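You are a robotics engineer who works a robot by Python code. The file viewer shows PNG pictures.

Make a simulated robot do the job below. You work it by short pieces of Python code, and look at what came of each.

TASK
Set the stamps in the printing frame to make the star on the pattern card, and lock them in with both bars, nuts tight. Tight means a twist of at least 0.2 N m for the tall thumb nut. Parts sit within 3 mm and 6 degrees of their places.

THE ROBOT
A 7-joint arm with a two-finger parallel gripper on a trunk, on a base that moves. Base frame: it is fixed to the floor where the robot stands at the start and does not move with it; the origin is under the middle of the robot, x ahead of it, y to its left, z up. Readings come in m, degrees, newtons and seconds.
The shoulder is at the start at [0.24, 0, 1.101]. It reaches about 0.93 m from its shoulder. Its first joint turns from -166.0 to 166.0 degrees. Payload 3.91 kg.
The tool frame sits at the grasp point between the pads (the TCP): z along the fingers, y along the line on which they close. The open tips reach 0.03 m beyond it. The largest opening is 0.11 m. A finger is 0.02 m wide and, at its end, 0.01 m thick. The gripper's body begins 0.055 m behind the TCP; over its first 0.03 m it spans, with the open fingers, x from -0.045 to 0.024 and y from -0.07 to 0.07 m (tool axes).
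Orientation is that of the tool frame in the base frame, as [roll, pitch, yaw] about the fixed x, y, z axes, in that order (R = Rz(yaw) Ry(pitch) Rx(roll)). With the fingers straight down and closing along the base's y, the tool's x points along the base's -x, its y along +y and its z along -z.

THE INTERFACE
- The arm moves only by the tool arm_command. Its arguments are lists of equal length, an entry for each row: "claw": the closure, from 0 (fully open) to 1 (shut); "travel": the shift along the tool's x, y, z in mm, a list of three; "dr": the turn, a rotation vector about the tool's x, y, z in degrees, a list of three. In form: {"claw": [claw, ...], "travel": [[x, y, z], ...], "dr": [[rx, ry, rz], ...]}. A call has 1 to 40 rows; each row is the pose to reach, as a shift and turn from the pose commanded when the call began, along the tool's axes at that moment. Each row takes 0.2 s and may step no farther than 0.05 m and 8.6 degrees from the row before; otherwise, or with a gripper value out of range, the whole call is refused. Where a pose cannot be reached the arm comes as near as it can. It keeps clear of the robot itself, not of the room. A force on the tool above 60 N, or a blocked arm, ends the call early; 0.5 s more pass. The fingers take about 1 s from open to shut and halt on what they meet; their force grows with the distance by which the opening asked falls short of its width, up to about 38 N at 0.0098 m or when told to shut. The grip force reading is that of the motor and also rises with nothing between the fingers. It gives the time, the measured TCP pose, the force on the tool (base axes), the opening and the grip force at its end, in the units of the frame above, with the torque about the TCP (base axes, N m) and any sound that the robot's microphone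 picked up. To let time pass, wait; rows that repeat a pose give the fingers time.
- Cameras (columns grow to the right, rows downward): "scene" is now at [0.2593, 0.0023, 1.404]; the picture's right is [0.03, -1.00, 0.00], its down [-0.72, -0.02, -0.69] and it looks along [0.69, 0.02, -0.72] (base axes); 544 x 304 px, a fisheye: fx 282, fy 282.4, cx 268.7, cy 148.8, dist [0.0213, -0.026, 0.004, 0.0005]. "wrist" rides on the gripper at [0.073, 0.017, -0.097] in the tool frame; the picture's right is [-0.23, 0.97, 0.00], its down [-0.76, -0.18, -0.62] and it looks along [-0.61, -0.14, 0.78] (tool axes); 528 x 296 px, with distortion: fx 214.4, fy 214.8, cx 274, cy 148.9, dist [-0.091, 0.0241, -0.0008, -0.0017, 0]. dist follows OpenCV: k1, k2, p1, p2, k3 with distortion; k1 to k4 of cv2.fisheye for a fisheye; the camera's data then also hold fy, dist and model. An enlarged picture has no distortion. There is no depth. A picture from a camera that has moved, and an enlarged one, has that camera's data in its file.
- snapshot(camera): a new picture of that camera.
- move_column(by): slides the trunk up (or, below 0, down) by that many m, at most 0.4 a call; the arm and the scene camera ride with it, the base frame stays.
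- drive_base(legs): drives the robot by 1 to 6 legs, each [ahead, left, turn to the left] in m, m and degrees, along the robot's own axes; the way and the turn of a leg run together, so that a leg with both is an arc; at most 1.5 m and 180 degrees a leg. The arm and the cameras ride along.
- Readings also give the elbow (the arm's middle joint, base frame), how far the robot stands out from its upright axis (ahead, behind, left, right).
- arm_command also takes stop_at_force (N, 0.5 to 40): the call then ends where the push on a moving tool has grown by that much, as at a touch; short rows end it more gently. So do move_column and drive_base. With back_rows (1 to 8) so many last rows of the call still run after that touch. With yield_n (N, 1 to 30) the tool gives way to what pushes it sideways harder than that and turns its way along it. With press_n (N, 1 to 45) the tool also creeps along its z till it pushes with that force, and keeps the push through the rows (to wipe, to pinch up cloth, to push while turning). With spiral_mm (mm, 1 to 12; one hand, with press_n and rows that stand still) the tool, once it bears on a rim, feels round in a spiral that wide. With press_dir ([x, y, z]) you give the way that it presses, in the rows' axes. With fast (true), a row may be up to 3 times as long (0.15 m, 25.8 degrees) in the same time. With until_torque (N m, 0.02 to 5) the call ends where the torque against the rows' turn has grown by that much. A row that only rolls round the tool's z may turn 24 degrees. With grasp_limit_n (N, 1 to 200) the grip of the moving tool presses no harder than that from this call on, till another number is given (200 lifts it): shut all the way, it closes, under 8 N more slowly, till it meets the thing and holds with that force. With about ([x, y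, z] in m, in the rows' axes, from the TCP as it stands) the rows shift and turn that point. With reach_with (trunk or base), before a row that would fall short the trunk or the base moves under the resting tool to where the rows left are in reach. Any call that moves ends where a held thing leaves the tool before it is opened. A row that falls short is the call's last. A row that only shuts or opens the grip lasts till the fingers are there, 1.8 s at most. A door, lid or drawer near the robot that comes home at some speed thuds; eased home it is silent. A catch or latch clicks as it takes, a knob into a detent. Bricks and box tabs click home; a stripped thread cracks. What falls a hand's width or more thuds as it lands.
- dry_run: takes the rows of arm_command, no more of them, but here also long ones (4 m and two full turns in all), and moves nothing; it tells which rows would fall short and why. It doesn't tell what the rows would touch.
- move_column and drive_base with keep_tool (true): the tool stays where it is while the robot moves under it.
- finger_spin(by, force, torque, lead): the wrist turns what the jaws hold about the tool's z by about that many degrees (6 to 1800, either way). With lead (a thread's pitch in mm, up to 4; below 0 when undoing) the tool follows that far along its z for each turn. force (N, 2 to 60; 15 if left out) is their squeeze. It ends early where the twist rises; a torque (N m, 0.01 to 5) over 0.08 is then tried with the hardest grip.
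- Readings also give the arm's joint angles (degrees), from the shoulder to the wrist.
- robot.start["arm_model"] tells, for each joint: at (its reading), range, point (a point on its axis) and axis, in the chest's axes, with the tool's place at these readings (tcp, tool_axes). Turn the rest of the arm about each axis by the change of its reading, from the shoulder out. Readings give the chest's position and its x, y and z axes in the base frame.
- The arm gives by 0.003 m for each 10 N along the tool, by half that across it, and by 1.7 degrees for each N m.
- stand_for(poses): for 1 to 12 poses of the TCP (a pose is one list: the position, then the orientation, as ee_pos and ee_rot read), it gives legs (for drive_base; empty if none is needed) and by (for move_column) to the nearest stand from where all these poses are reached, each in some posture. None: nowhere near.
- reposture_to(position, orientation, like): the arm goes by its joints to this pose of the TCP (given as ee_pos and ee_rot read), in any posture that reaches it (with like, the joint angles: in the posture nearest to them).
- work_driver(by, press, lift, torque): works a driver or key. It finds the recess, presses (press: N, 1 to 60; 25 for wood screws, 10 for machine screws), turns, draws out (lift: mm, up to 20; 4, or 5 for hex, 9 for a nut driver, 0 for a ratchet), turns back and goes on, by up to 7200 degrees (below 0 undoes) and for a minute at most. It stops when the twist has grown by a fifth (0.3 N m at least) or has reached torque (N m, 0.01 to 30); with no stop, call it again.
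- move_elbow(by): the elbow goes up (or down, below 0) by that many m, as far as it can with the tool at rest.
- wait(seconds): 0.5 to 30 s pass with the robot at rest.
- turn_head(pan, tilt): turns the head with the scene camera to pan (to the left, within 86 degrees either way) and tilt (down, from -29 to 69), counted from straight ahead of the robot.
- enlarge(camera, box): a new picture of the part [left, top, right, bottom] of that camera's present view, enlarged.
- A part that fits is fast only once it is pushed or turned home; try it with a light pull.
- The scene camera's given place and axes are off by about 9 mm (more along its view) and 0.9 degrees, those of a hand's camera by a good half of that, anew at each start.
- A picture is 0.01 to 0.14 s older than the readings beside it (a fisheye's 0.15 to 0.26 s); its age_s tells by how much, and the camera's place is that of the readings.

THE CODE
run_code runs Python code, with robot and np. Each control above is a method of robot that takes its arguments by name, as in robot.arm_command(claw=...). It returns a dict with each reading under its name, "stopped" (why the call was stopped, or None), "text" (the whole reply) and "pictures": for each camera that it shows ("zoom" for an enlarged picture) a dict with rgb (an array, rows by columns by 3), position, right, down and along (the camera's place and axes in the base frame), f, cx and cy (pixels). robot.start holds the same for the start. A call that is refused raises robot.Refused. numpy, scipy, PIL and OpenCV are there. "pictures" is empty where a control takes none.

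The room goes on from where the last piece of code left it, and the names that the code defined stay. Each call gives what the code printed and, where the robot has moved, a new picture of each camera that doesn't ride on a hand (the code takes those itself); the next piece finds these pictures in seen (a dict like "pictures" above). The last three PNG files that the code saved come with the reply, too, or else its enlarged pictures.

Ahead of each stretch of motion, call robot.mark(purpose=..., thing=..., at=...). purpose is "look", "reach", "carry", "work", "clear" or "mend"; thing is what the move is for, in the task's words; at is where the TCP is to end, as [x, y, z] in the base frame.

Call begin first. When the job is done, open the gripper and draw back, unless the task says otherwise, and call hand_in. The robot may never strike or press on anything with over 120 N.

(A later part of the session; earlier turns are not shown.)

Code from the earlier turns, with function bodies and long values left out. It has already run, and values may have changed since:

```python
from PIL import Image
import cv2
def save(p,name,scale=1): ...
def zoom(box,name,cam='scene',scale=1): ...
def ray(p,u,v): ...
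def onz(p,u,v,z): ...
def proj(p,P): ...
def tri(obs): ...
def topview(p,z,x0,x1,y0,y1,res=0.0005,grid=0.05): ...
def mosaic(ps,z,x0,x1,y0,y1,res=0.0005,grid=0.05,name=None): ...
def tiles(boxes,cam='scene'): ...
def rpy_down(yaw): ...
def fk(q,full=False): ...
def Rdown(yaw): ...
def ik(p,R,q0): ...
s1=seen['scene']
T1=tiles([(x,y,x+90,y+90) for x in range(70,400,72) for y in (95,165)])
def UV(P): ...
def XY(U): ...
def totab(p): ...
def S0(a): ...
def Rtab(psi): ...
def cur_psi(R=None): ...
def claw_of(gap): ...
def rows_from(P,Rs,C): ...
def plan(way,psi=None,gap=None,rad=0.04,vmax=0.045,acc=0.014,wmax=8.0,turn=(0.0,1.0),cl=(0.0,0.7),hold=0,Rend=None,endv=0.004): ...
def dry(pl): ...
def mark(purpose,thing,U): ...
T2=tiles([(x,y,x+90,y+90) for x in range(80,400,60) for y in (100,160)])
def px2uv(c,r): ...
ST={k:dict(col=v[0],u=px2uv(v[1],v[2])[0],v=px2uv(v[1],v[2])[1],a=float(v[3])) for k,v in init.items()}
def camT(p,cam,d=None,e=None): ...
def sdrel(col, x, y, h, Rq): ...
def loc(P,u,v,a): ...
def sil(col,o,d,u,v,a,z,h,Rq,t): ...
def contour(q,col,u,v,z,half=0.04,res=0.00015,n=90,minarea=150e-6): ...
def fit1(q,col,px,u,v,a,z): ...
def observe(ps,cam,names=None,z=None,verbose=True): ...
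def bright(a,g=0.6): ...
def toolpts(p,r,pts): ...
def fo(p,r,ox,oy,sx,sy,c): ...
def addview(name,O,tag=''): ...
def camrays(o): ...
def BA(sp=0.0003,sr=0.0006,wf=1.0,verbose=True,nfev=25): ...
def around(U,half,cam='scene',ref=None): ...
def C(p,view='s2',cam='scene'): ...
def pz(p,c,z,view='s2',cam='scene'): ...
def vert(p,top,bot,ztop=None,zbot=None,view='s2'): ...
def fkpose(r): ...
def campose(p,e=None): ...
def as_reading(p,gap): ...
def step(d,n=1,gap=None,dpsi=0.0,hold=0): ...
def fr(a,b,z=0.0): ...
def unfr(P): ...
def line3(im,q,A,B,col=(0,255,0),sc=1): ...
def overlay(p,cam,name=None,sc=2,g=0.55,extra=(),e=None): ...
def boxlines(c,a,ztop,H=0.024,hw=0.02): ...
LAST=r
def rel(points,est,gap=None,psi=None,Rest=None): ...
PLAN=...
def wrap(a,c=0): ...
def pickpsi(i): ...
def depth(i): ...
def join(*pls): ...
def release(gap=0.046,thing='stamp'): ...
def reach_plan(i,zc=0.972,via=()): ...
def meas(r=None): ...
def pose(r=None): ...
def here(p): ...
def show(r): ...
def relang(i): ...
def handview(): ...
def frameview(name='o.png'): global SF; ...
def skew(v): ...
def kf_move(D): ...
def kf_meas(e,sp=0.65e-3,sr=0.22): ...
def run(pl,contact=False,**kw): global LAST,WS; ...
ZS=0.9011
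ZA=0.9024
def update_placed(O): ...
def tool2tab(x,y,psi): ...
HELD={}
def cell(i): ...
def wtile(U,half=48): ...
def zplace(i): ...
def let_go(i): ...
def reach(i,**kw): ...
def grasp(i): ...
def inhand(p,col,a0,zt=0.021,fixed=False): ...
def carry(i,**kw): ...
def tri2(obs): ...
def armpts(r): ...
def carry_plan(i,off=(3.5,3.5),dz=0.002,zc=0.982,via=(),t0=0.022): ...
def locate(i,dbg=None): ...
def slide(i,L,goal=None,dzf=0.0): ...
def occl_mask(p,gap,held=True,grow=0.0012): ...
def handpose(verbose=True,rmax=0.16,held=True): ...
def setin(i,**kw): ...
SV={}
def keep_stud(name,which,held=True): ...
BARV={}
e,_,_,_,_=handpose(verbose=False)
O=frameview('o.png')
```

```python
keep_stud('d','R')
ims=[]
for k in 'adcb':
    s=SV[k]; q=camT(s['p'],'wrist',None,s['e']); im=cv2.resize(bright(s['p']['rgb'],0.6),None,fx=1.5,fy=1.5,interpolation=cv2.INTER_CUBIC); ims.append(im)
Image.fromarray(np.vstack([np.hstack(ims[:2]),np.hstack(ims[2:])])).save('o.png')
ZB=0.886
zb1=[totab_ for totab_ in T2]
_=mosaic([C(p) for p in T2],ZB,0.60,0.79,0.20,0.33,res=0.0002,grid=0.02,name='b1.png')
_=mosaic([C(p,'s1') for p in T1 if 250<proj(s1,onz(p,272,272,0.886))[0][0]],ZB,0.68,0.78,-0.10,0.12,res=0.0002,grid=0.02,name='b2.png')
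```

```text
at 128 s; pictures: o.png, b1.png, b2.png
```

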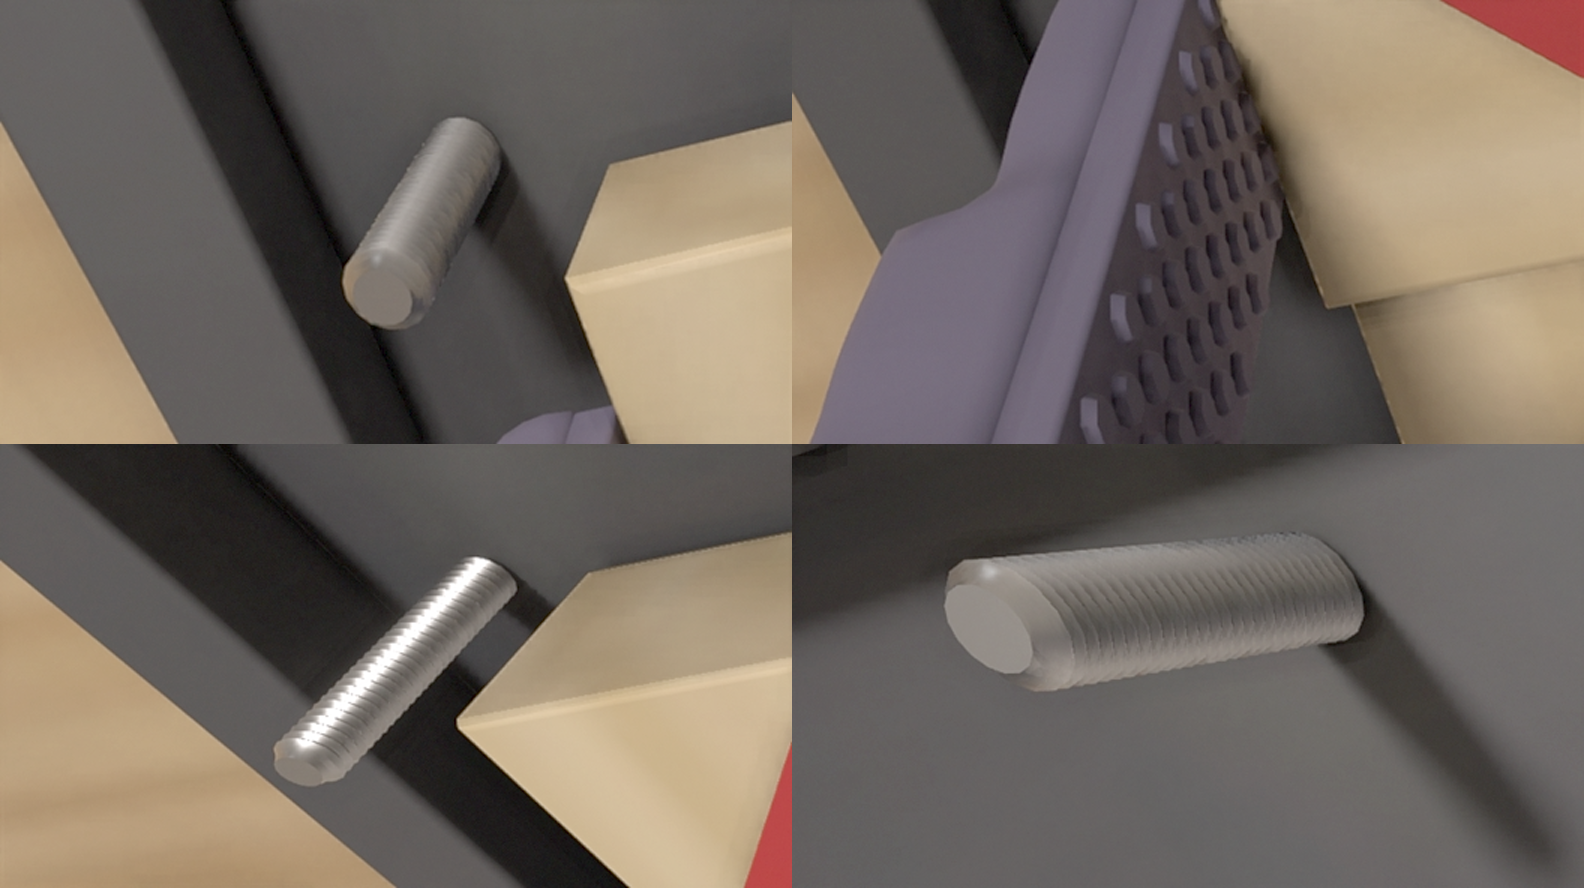

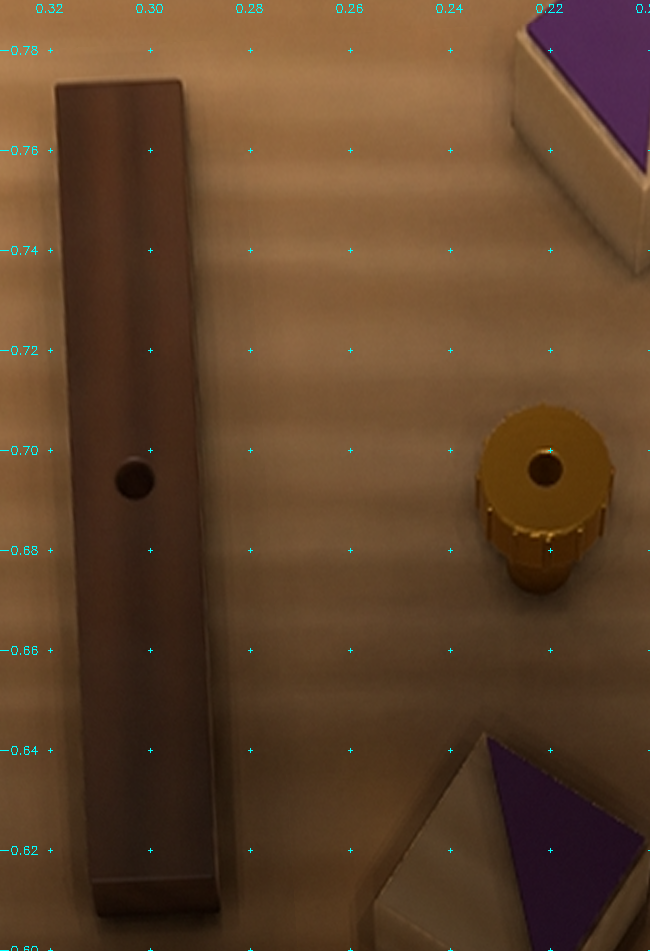

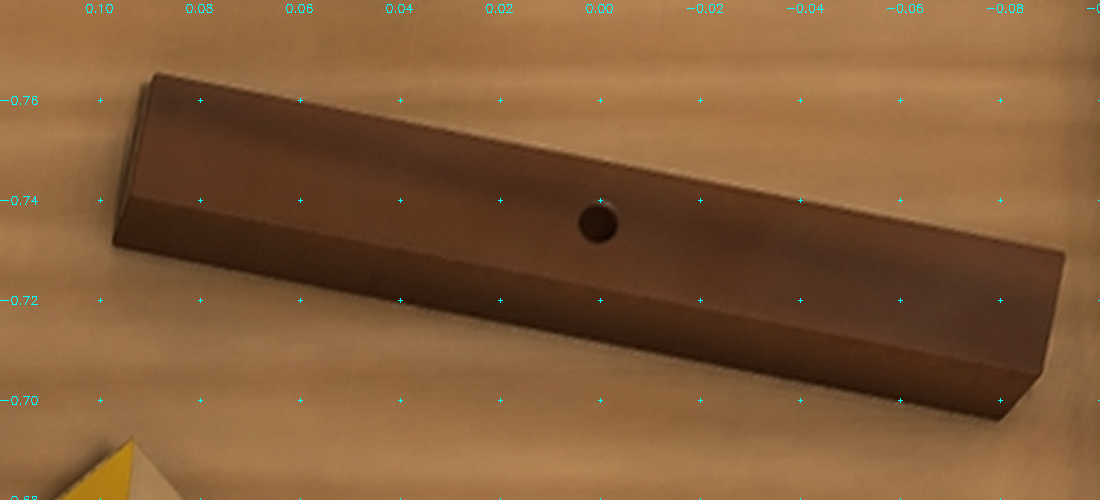

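```python
def sv(k,c): s=SV[k]; return (camT(s['p'],'wrist',None,s['e']),(c[0]%792+0.5)/1.5-0.5,(c[1]%444+0.5)/1.5-0.5)
X,e=tri([sv('a',(382,297)),sv('c',(301,768))]); print('stud R top',unfr(X),X[2]-ZS,e); ZST=X[2]
X2,e=tri([sv('a',(464,155)),sv('c',(490,581))]); print('base',unfr(X2),X2[2]-ZS,e)
print('stud N top',unfr(onz(*sv('b',(988,628)),ZST)))
# walls: top inner edge of the right wall
for c in [(100,0),(200,180),(330,430)]: print('wall',unfr(onz(*sv('a',(c[0]+32,c[1])),0.889)))
for c in [(235,2),(330,225),(420,435)]: print('wall foot',unfr(onz(*sv('a',c),ZS-0.025)))
def wristfit(names,held=True):
    e,P,R,_,_=handpose(held=held)
    for n in names:
        s=ST[n]; p=wtile([s['u'],s['v'],ZS],half=70); q=camT(p,'wrist',None,e); m=occl_mask(p,LAST['finger_gap'],held)
        cc=np.array([s['u'],s['v']])+0.007*np.array([np.cos(np.radians(s['a'])),np.sin(np.radians(s['a']))])
        o=contour(q,s['col'],cc[0],cc[1],ZS,half=0.036,res=0.00013,n=150,minarea=100e-6)
        ij=np.clip(o[0].round().astype(int),0,[m.shape[1]-1,m.shape[0]-1]); px=o[0][m[ij[:,1],ij[:,0]]==0]
        f=fit1(q,s['col'],px,s['u'],s['v'],s['a'],ZS); print(n,unfr(f).round(2),round(wrap(f[2]-s['a']),2),f[4])
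wristfit(['R2','Y1','P2'])
```

```text
stud R top [ 80.8523 174.3807] 0.001672880330513049 [np.float64(0.00013411311287586834), np.float64(0.0001341131128760619)]
base [ 80.7144 174.0536] -0.025222197763950294 [np.float64(0.0004278418094993302), np.float64(0.00042784180949936846)]
stud N top [174.1951  93.7327]
wall [100.2223 187.9133]
wall [ 87.0839 187.0501]
wall [ 66.0052 186.3489]
wall foot [ 96.1108 186.485 ]
wall foot [ 78.3372 186.9972]
wall foot [ 58.8172 187.5131]
  seen [('R1', 114, 0.78), ('Y1', 120, 0.68), ('R2', 120, 1.0), ('P1', 104, 1.0), ('P2', 85, 0.05), ('R7', 120, 1.0)] corr [ 0.43  0.02 -2.8   2.13  0.46  0.24] sd [0.17 0.2  0.19] TCP over reliefs 31.37 (readings 31.13)
R2 [100.49  19.71] -0.31 1.0
Y1 [100.64  61.29] -0.06 1.0
P2 [101.37 101.5 ] -0.3 1.0
at 128 s; pictures: 508_zoom.png, 509_zoom.png, 510_zoom.png
```

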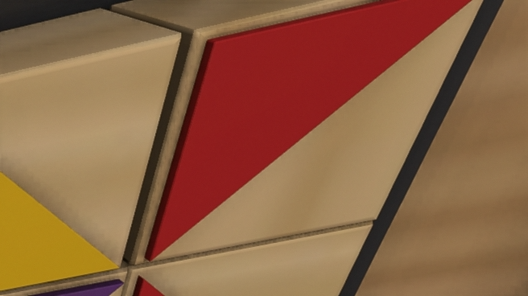

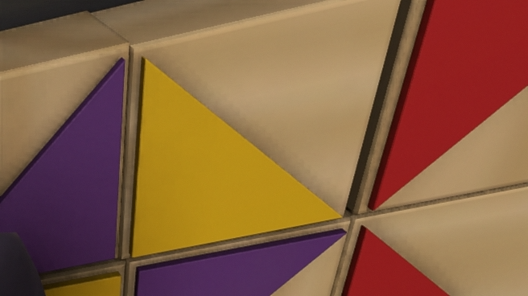

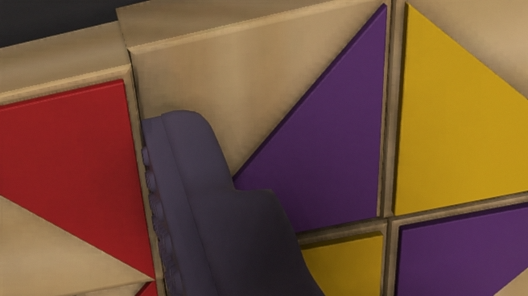

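```python
STUD=dict(R=(80.8,174.3),N=(174.2,93.7))
def nudge(da,db,dz=0.0,thing='stamp'):
    d=fr(da,db)-fr(0,0); d[2]=dz; mark('carry',thing,pose()[0]+d); return run(step(d,n=2,hold=1),contact=True)
for n,(a,b) in dict(Y1=(100.64,61.29),P2=(101.37,101.5)).items(): P=fr(a,b); ST[n].update(u=P[0],v=P[1])
nudge(-0.7,-0.9,0.0002,'red stamp')
def zplace(i): return ZA+HELD['zt'] if depth(i)>0.006 else ZA+0.03+0.0013
def cell(i):
    g=[20.2,60.4,100.55,140.7]; return np.array([g[PLAN[i][1]],g[PLAN[i][2]]])
let_go(11); reach(12); O=frameview('o.png'); update_placed(O); save(WS,'w.png',1.5)
```

```text
meas-cmd [-0.66  0.38 -0.52  0.03  0.23 -0.22]
t 128.3 uvz [0.7013 0.5091 0.9329] psi 1.20 tilt [-0.2 -0. ] F [-0.5 -0.8 -0.2] T [-0.01, 0.01, 0.01] gap 0.0388 grip 30.2 q [22.0, 96.3, -88.8, 109.7, -83.5, 89.0, -93.3] elb [0.655 0.15  1.141]
meas-cmd [-0.6   0.35 -0.51  0.08  0.23 -0.22]
t 129.1 uvz [0.7014 0.5091 0.9329] psi 1.20 tilt [-0.2  0.1] F [ 0.4 -0.1 -0.5] T [-0.02, 0.0, -0.03] gap 0.0462 grip 0.0 q [22.0, 96.3, -88.8, 109.7, -83.5, 89.0, -93.3] elb [0.655 0.15  1.141]
   >> mean force: [0.14, 0.12, 0.05]
meas-cmd [-0.62  0.51  0.37  0.15  0.09 -0.11]
t 132.4 uvz [0.7919 0.3934 0.9194] psi -84.20 tilt [-0.11  0.09] F [-0.8 -0.6 -0.1] T [0.02, 0.0, -0.01] gap 0.054 grip 0.2 q [35.4, 98.2, -93.2, 102.9, -82.6, 85.0, -28.6] elb [0.621 0.074 1.147]
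R1 frame pos [ 60.28 141.57] angle 0.05 res 0.06 1.00
Y1 frame pos [101.25  59.32] angle -0.69 res 0.23 0.73
G2 frame pos [ 20.05 141.09] angle -0.21 res 0.05 1.00
R2 frame pos [100.77  19.66] angle -0.05 res 0.06 1.00
P1 frame pos [60.39 59.85] angle 0.01 res 0.04 1.00
P2 frame pos [101.22 100.6 ] angle 0.15 res 0.12 1.00
Y2 frame pos [ 60.35 100.29] angle -0.20 res 0.08 1.00
R4 frame pos [19.94 60.68] angle -0.02 res 0.07 1.00
R5 frame pos [ 19.93 100.93] angle -0.13 res 0.05 1.00
R6 frame pos [101.1  140.75] angle 0.41 res 0.06 1.00
R7 frame pos [60.45 19.85] angle 0.02 res 0.06 1.00
B2 frame pos [20.27 20.38] angle 0.06 res 0.08 1.00
at 132 s; pictures: scene, o.png, w.png
```

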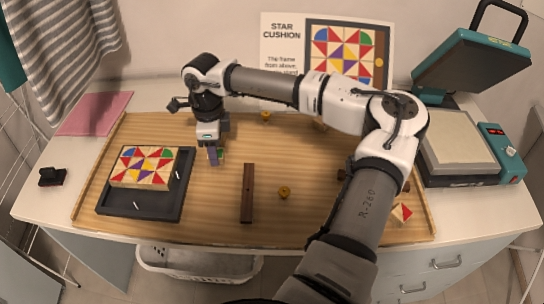

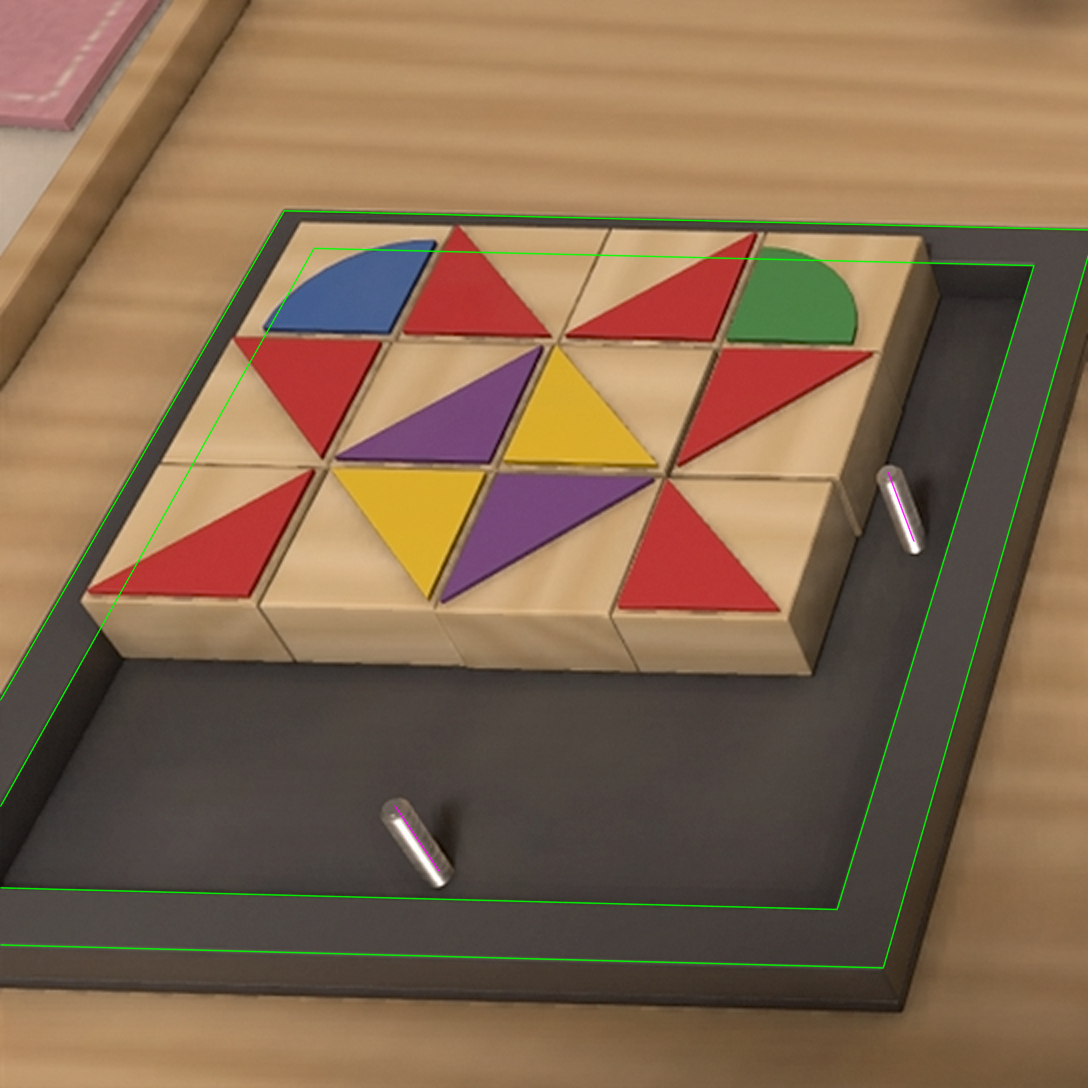

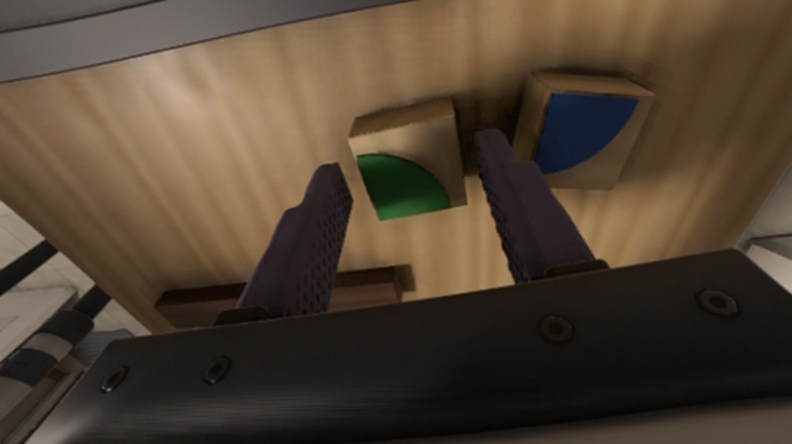

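```python
import inspect
_contour=contour
def contour(q,col,u,v,z,**kw):
    if col=='Y':   # dark, saturated joints must not count as yellow
        a=q['rgb'].astype(np.float32); sc=(a[...,1]-a[...,2])/(a[...,1]+a[...,2]+4); y=(sc>0.62)&(a[...,0]<a[...,1]*1.6)
        if y.sum()>50:
            lv=np.percentile(a[...,0][y],70); b=q['rgb'].copy(); bad=(a[...,0]<0.55*lv); b[...,2][bad]=np.maximum(b[...,2][bad],(b[...,1][bad]*0.7).astype(np.uint8)); q=dict(q,rgb=b)
    return _contour(q,col,u,v,z,**kw)
O=observe(SF,'scene',['Y1','Y2'],verbose=False)
for k,o in O.items(): print(k,unfr(o['fit']),o['fit'][2:],o['area'])
update_placed(O)
grasp(12); L=setin(12); save(WS,'w.png',1.5)
```

```text
Y1 [101.2957  59.2765] (np.float64(-44.066528165566936), np.float64(0.18227356753064244), np.float64(0.6888888888888889)) 0.0006202349999999999
Y2 [ 60.243 100.257] (np.float64(135.88988786407856), np.float64(0.14592501660365734), np.float64(0.8111111111111111)) 0.0006762149999999999
  in hand: free z [ -1.64   1.25 -45.07  20.94] inl 1.0 | z 21.67 [ -1.16   1.12 -45.01]
  height of TCP over the relief 21.67, wanted 21.57
meas-cmd [ 0.28 -1.37 -0.26  0.11  0.09 -0.05]
t 133.0 uvz [0.7941 0.3929 0.9182] psi -84.10 tilt [-0.11  0.09] F [-0.8 -0.6 -0.1] T [0.0, 0.02, -0.01] gap 0.0391 grip 31.1 q [35.1, 98.2, -93.3, 102.6, -82.6, 85.0, -28.7] elb [0.623 0.077 1.153]
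  in hand: free z [ -0.42   0.2  -45.04  20.45] inl 0.97 | z 21.45 [  0.27   0.11 -45.13]
meas-cmd [-2.23  0.63 -1.75 -0.01 -0.05 -0.26]
t 136.3 uvz [0.6536 0.6257 0.9236] psi 1.10 tilt [0.1 0. ] F [ 0.2  0.  -0.1] T [-0.01, -0.04, -0.01] gap 0.039 grip 30.9 q [3.6, 96.3, -91.0, 101.5, -84.0, 87.8, -83.0] elb [0.667 0.263 1.143]
  seen [('R2', 96, 1.0), ('R6', 100, 0.95)] corr [ 0.63  0.3  -1.3   2.31 -0.61 -0.87] sd [0.23 0.22 0.23] TCP over reliefs 21.47 (readings 22.38)
held stamp at [145.39  23.08] for [140.7  20.2] angle -0.59 inl 0.97 | TCP [145.78  23.23] by readings [147.11  23.12]
meas-cmd [-1.41  0.64 -0.23  0.05  0.02  0.09]
t 137.2 uvz [0.6585 0.6289 0.9256] psi 2.00 tilt [-0.   0.1] F [-0.7 -0.  -0.6] T [-0.01, -0.01, 0.01] gap 0.039 grip 30.4 q [3.2, 96.2, -90.9, 100.2, -84.0, 88.0, -84.9] elb [0.665 0.264 1.138]
  seen [('R2', 68, 1.0), ('R6', 111, 0.95)] corr [ 0.13  0.01 -0.19  1.91 -0.77 -0.4 ] sd [0.29 0.21 0.23] TCP over reliefs 22.52 (readings 22.92)
held stamp at [140.49  20.49] for [140.7  20.2] angle 0.49 inl 0.97 | TCP [140.83  20.6 ] by readings [142.14  20.25]
at 137 s; pictures: scene, o2.png, w.png
```

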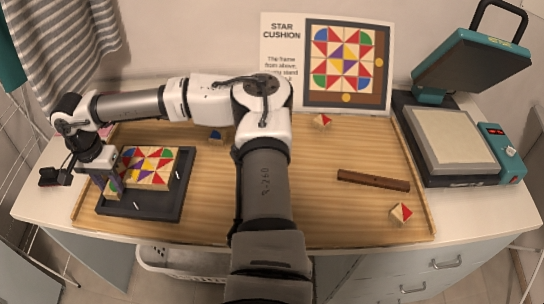

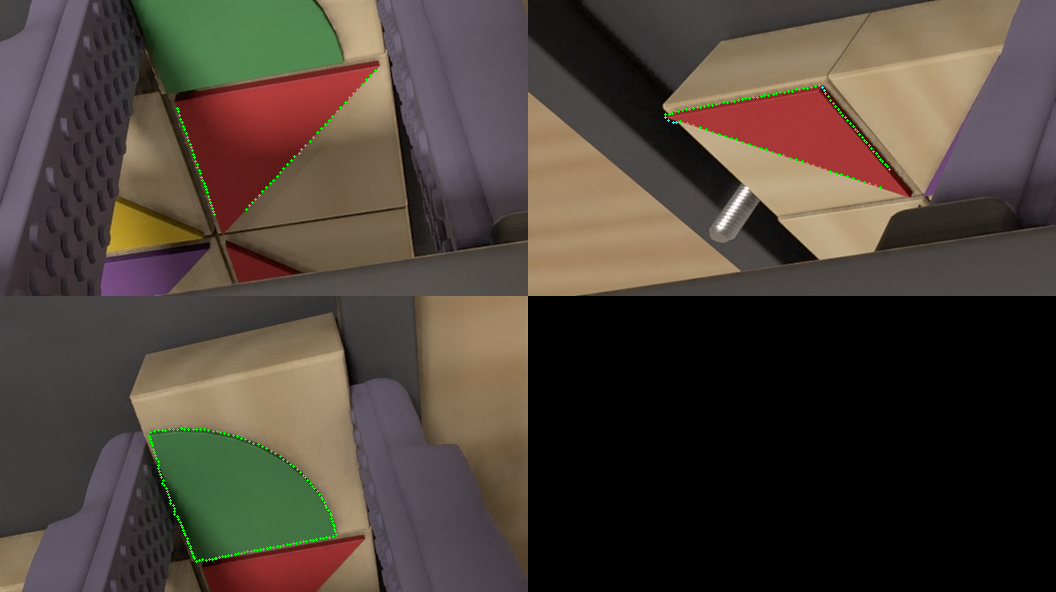

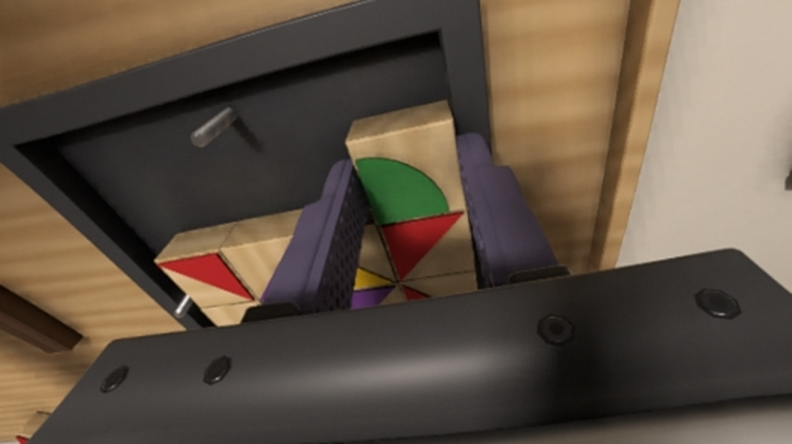

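```python
contour=_contour
keep_stud('e','N')
let_go(12); reach(13); O=frameview('o.png'); update_placed(O)
q=camT(SF[0],'scene'); s=ST['Y1']; o=contour(q,'Y',s['u'],s['v'],ZS); im=cv2.resize(SF[0]['rgb'],None,fx=8,fy=8,interpolation=cv2.INTER_CUBIC)
for x in o[0]: cv2.circle(im,tuple(int((t+.5)*8) for t in x),3,(0,0,255),-1)
c=((o[0].mean(0)+.5)*8).astype(int); Image.fromarray(im[c[1]-400:c[1]+400,c[0]-500:c[0]+500]).save('o2.png')
```

```text
meas-cmd [ 0.27  0.09 -1.21  0.12  0.03  0.13]
t 138.2 uvz [0.6607 0.6286 0.9242] psi 2.00 tilt [-0.   0.1] F [-0.5 -0.7  0.8] T [-0.03, 0.02, -0.03] gap 0.0457 grip 0.0 q [3.2, 96.2, -90.9, 100.0, -84.0, 88.0, -85.0] elb [0.669 0.268 1.14 ]
   >> mean force: [-0.12, -0.32, -0.06]
meas-cmd [ 0.79  0.59 -1.25  0.18  0.2  -0.15]
t 142.8 uvz [0.935  0.1164 0.9203] psi -132.70 tilt [-0.22  0.2 ] F [ 0.  -0.7 -0.5] T [-0.03, 0.02, 0.02] gap 0.0537 grip 0.0 q [45.5, 96.4, -95.9, 66.4, -81.6, 87.4, -26.7] elb [0.588 0.019 1.135]
R1 frame pos [ 60.26 141.5 ] angle 0.02 res 0.05 1.00
Y1 frame pos [101.3   58.99] angle 0.13 res 0.10 0.66
G1 frame pos [140.13  20.38] angle -0.21 res 0.06 1.00
G2 frame pos [ 20.04 141.02] angle -0.14 res 0.04 1.00
R2 frame pos [99.96 19.78] angle 0.16 res 0.05 1.00
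P1 frame pos [60.39 59.83] angle 0.04 res 0.04 1.00
P2 frame pos [101.21 100.52] angle 0.14 res 0.11 1.00
Y2 frame pos [ 60.33 100.26] angle -0.23 res 0.07 1.00
R4 frame pos [19.9  60.61] angle 0.06 res 0.05 1.00
R5 frame pos [ 19.94 100.89] angle -0.08 res 0.06 1.00
R6 frame pos [101.06 140.66] angle 0.39 res 0.05 1.00
R7 frame pos [60.   19.86] angle 0.32 res 0.05 1.00
B2 frame pos [20.06 20.29] angle 0.38 res 0.07 1.00
at 143 s; pictures: scene, o.png, o2.png
```

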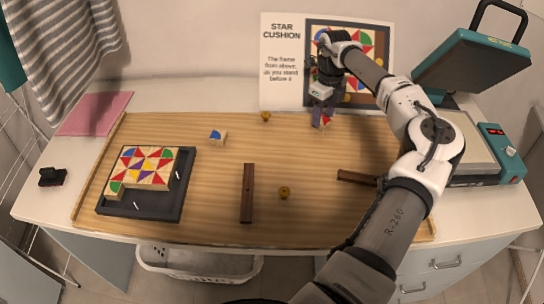

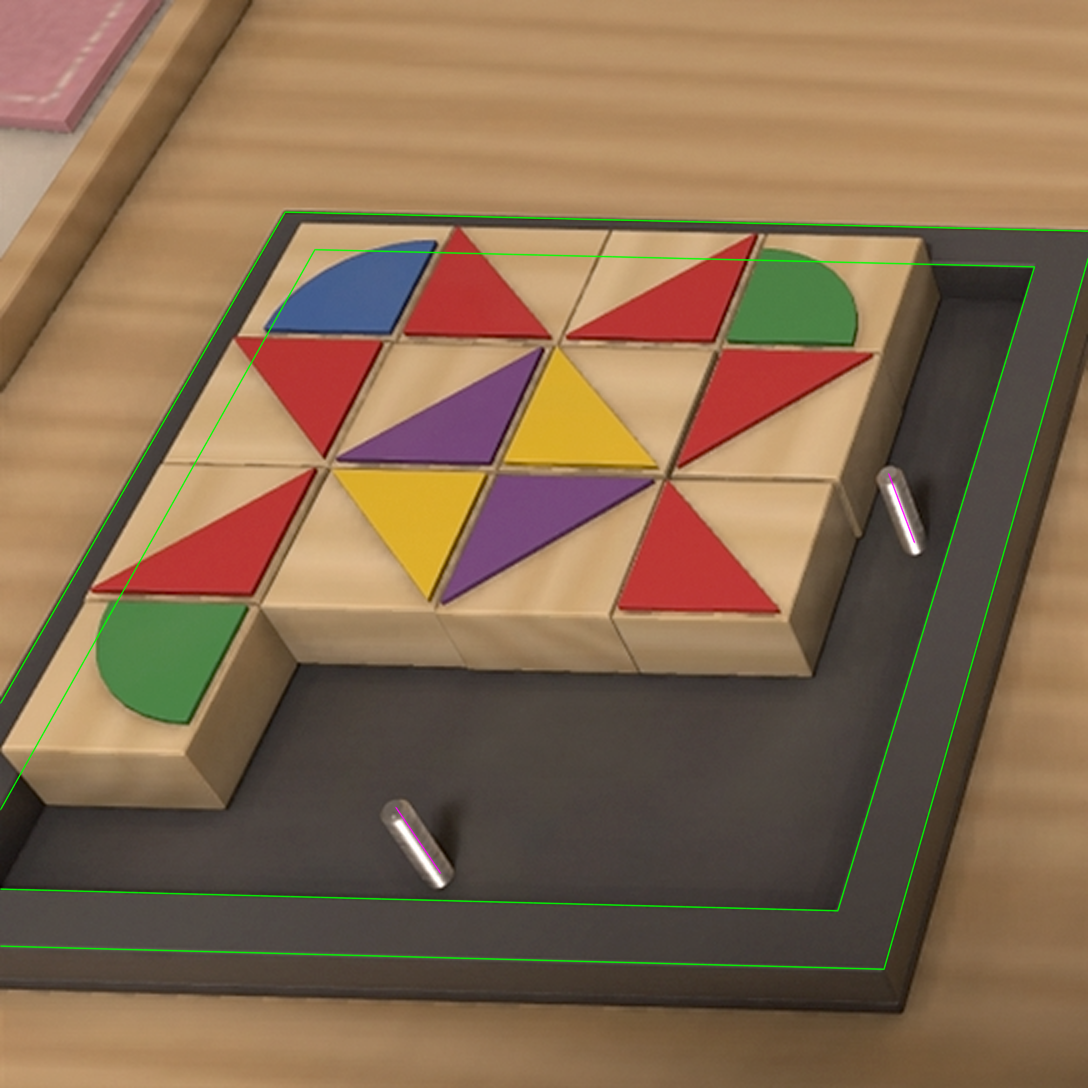

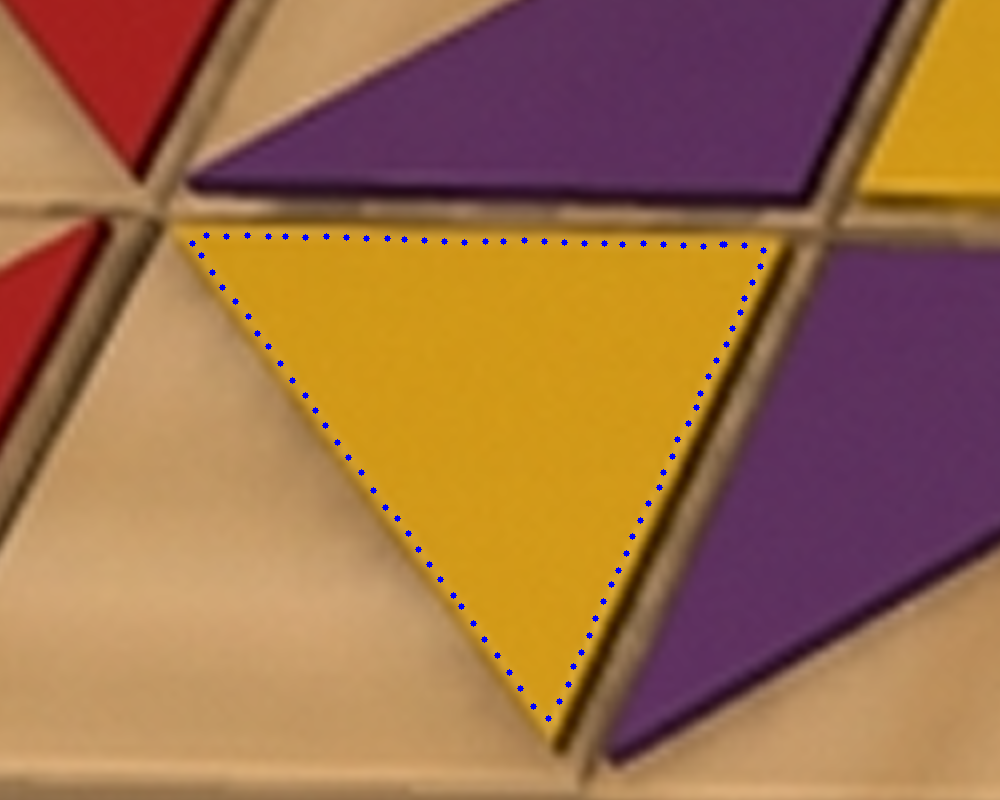

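```python
def contour(q,col,u,v,z,half=0.04,res=0.00015,n=90,minarea=150e-6):
    if col!='Y': return _contour(q,col,u,v,z,half=half,res=res,n=n,minarea=minarea)
    im,m=topview(q,z,u-half,u+half,v-half,v+half,res)
    if m.mean()<0.1: return None
    f=cv2.GaussianBlur(im.astype(np.float32),(0,0),1.0); sc=(f[...,1]-f[...,2])/(f[...,1]+f[...,2]+4)
    mk=cv2.morphologyEx(((sc>0.48)&m&(f[...,0]<f[...,1]*1.9)).astype(np.uint8),cv2.MORPH_OPEN,np.ones((5,5),np.uint8))
    nl,lab,stt,cen=cv2.connectedComponentsWithStats(mk)
    c=[(np.hypot(*(cen[k]-im.shape[0]/2)),k) for k in range(1,nl) if stt[k,4]*res*res>minarea]
    if not c or min(c)[0]*res>0.022: return None
    mk=(lab==min(c)[1]).astype(np.uint8); cs=max(cv2.findContours(mk,cv2.RETR_EXTERNAL,cv2.CHAIN_APPROX_NONE)[0],key=len)[:,0,:]
    ok=cv2.erode(m.astype(np.uint8),np.ones((9,9)),borderValue=0)[cs[:,1],cs[:,0]]>0; frac=ok.mean(); cs=cs[ok]
    if len(cs)<100: return None
    cs=cs[np.linspace(0,len(cs)-1,n).astype(int)]
    return proj(q,np.stack([u+half-cs[:,1]*res,v+half-cs[:,0]*res,np.full(len(cs),z)],-1)),frac,mk.sum()*res*res
O=observe(SF,'scene',['Y1','Y2'],verbose=False)
for k,o in O.items(): print(k,unfr(o['fit']),o['fit'][2:],o['area'])
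update_placed(O)
grasp(13); L=setin(13); save(WS,'w.png',1.5)
```

```text
Y1 [100.4976  60.3794] (np.float64(-43.69643340306246), np.float64(0.12346254560991789), np.float64(0.9888888888888889)) 0.000706905
Y2 [60.2238 99.8625] (np.float64(135.9647024101653), np.float64(0.21159496526831104), np.float64(1.0)) 0.0007328249999999999
  in hand: free z [-0.38 -0.08 45.1  21.63] inl 1.0 | z 23.62 [ 1.06 -0.08 44.97]
  height of TCP over the relief 23.62, wanted 24.57
meas-cmd [ 1.28 -0.07  0.1   0.19  0.21 -0.09]
t 143.6 uvz [0.9356 0.1153 0.9216] psi -132.60 tilt [-0.22  0.2 ] F [-0.1 -0.5  0.6] T [0.04, 0.02, -0.01] gap 0.0386 grip 30.4 q [45.5, 96.5, -95.8, 66.3, -81.5, 87.6, -26.8] elb [0.589 0.022 1.143]
  in hand: free z [-1.11  0.24 44.82 23.86] inl 1.0 | z 24.73 [-0.55  0.19 44.78]
meas-cmd [ 0.34 -0.12  1.91  0.11 -0.02 -0.15]
t 148.3 uvz [0.6574 0.585  0.9374] psi 1.30 tilt [-0.   0.1] F [-0.5 -0.2 -0.4] T [0.02, 0.0, -0.02] gap 0.0386 grip 30.2 q [10.3, 97.3, -89.1, 107.0, -82.7, 88.6, -84.3] elb [0.663 0.221 1.147]
  seen [('Y1', 107, 0.84), ('G1', 61, 1.0), ('P1', 58, 0.97), ('P2', 72, 0.94), ('Y2', 60, 0.38), ('R6', 80, 1.0)] corr [ 0.04  0.36 -0.09  2.3  -0.32 -0.31] sd [0.25 0.26 0.26] TCP over reliefs 34.13 (readings 34.47)
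held stamp at [142.45  64.28] for [140.7  60.4] angle -0.07 inl 0.96 | TCP [142.01  64.3 ] by readings [144.75  63.86]
meas-cmd [ 0.28  0.08  0.52  0.09  0.   -0.22]
t 149.2 uvz [0.6593 0.5896 0.9331] psi 1.30 tilt [-0.   0.1] F [0.4 0.4 0. ] T [0.02, 0.0, 0.02] gap 0.0386 grip 30.6 q [9.6, 97.1, -89.5, 106.2, -83.0, 88.4, -84.5] elb [0.669 0.228 1.146]
  seen [('Y1', 114, 0.84), ('G1', 55, 1.0), ('P2', 66, 0.83), ('R6', 82, 0.99)] corr [ 0.28  0.23 -0.78  2.46  0.1  -0.55] sd [0.25 0.25 0.25] TCP over reliefs 30.58 (readings 31.15)
held stamp at [140.59  60.38] for [140.7  60.4] angle -0.13 inl 1.00 | TCP [140.08  60.45] by readings [142.89  59.95]
at 149 s; pictures: scene, o2.png, w.png
```

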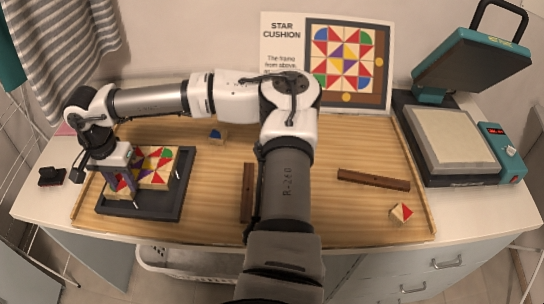

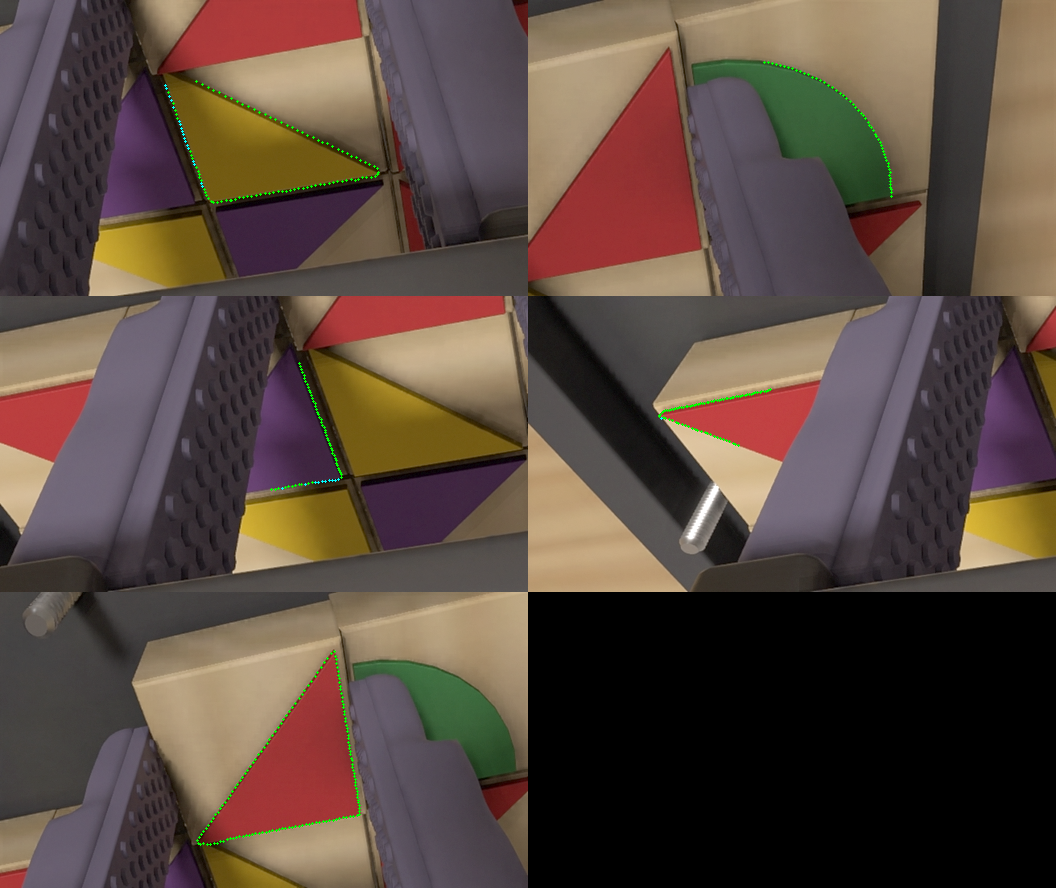

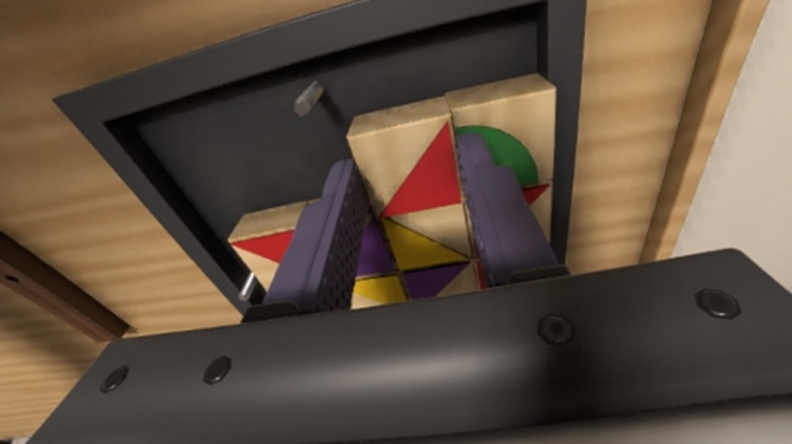

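```python
keep_stud('f','N')
let_go(13); reach(14); O=frameview('o.png'); update_placed(O)
BARV['c']=dict(p=WS,e=None)
grasp(14); L=setin(14); save(WS,'w.png',1.5)
```

```text
meas-cmd [ 0.29  0.08  0.52  0.1   0.   -0.22]
t 150.0 uvz [0.6593 0.5896 0.9331] psi 1.30 tilt [-0.   0.1] F [ 0.   0.  -0.1] T [0.03, 0.01, 0.04] gap 0.0455 grip 0.1 q [9.6, 97.1, -89.5, 106.1, -83.0, 88.4, -84.5] elb [0.669 0.228 1.146]
   >> mean force: [-0.15, 0.25, -0.23]
meas-cmd [-0.    0.98  0.59  0.18  0.06 -0.21]
t 154.2 uvz [ 0.6346 -0.0428  0.9219] psi -52.60 tilt [-0.12  0.16] F [0.3 0.4 0.3] T [0.02, -0.02, 0.0] gap 0.0542 grip 0.0 q [100.5, 88.8, -85.0, 116.4, -88.6, 95.0, -111.1] elb [ 0.279 -0.11   1.097]
R1 frame pos [ 60.24 141.56] angle -0.04 res 0.05 1.00
Y1 frame pos [100.43  60.41] angle -0.14 res 0.13 0.99
G1 frame pos [140.1   19.61] angle -0.31 res 0.05 1.00
G2 frame pos [ 20.04 141.12] angle -0.12 res 0.05 1.00
R2 frame pos [99.99 19.83] angle 0.31 res 0.05 1.00
P1 frame pos [60.39 59.93] angle 0.07 res 0.04 1.00
P2 frame pos [101.  100.6] angle 0.03 res 0.11 1.00
Y2 frame pos [60.22 99.76] angle 0.04 res 0.17 0.97
R3 frame pos [141.06  59.87] angle 0.01 res 0.16 1.00
R4 frame pos [19.9  60.71] angle 0.07 res 0.05 1.00
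R5 frame pos [ 19.96 100.95] angle -0.09 res 0.05 1.00
R6 frame pos [101.01 140.7 ] angle 0.40 res 0.10 1.00
R7 frame pos [60.02 19.95] angle 0.23 res 0.06 1.00
B2 frame pos [20.05 20.39] angle 0.42 res 0.06 1.00
  in hand: free z [ -0.47  -0.16 -44.83  23.85] inl 1.0 | z 24.83 [  0.09  -0.4  -44.95]
  height of TCP over the relief 24.83, wanted 24.57
meas-cmd [-0.35  0.93  0.99  0.12  0.02 -0.21]
t 155.2 uvz [ 0.6334 -0.0432  0.922 ] psi -52.60 tilt [-0.06  0.08] F [ 0.1 -0.1 -0.1] T [0.0, 0.01, -0.02] gap 0.0389 grip 30.6 q [100.5, 88.9, -85.0, 116.4, -88.6, 95.0, -111.1] elb [ 0.279 -0.11   1.097]
  in hand: free z [ -0.2    0.29 -44.91  24.49] inl 0.83 | z 24.81 [ -0.03   0.23 -44.94]
meas-cmd [-0.91  0.39  1.06  0.07 -0.1  -0.1 ]
t 159.3 uvz [0.657  0.5463 0.9368] psi 1.00 tilt [0.1 0.1] F [-0.2  0.2  0.8] T [0.03, 0.0, -0.01] gap 0.0389 grip 30.4 q [16.9, 101.0, -90.5, 112.8, -80.1, 85.3, -85.3] elb [0.654 0.181 1.165]
  seen [('G1', 120, 1.0), ('R2', 106, 1.0), ('P2', 79, 0.67), ('R3', 90, 1.0), ('R6', 73, 1.0)] corr [ 0.28  0.46 -2.39  1.8  -0.08  0.07] sd [0.18 0.21 0.18] TCP over reliefs 33.97 (readings 33.94)
held stamp at [144.83 104.68] for [140.7  100.55] angle -0.26 inl 0.75 | TCP [144.8  104.86] by readings [146.02 103.74]
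meas-cmd [-1.01  0.08  0.62  0.06 -0.04 -0.37]
t 160.3 uvz [0.661  0.5495 0.9352] psi 1.00 tilt [0.1 0.1] F [-0.3 -1.1 -0.2] T [-0.02, -0.01, 0.01] gap 0.0389 grip 30.6 q [16.1, 100.6, -91.0, 111.6, -80.5, 85.1, -85.8] elb [0.66  0.189 1.164]
  seen [('G1', 120, 1.0), ('R2', 101, 1.0), ('P2', 114, 0.66), ('R3', 85, 1.0), ('R6', 72, 0.74)] corr [ 1.39  0.71 -5.1   2.37  0.07 -0.4 ] sd [0.18 0.21 0.19] TCP over reliefs 30.69 (readings 31.16)
held stamp at [140.58 100.01] for [140.7  100.55] angle -0.38 inl 0.95 | TCP [140.48 100.27] by readings [141.93  99.78]
at 160 s; pictures: scene, o.png, o2.png, w.png
```

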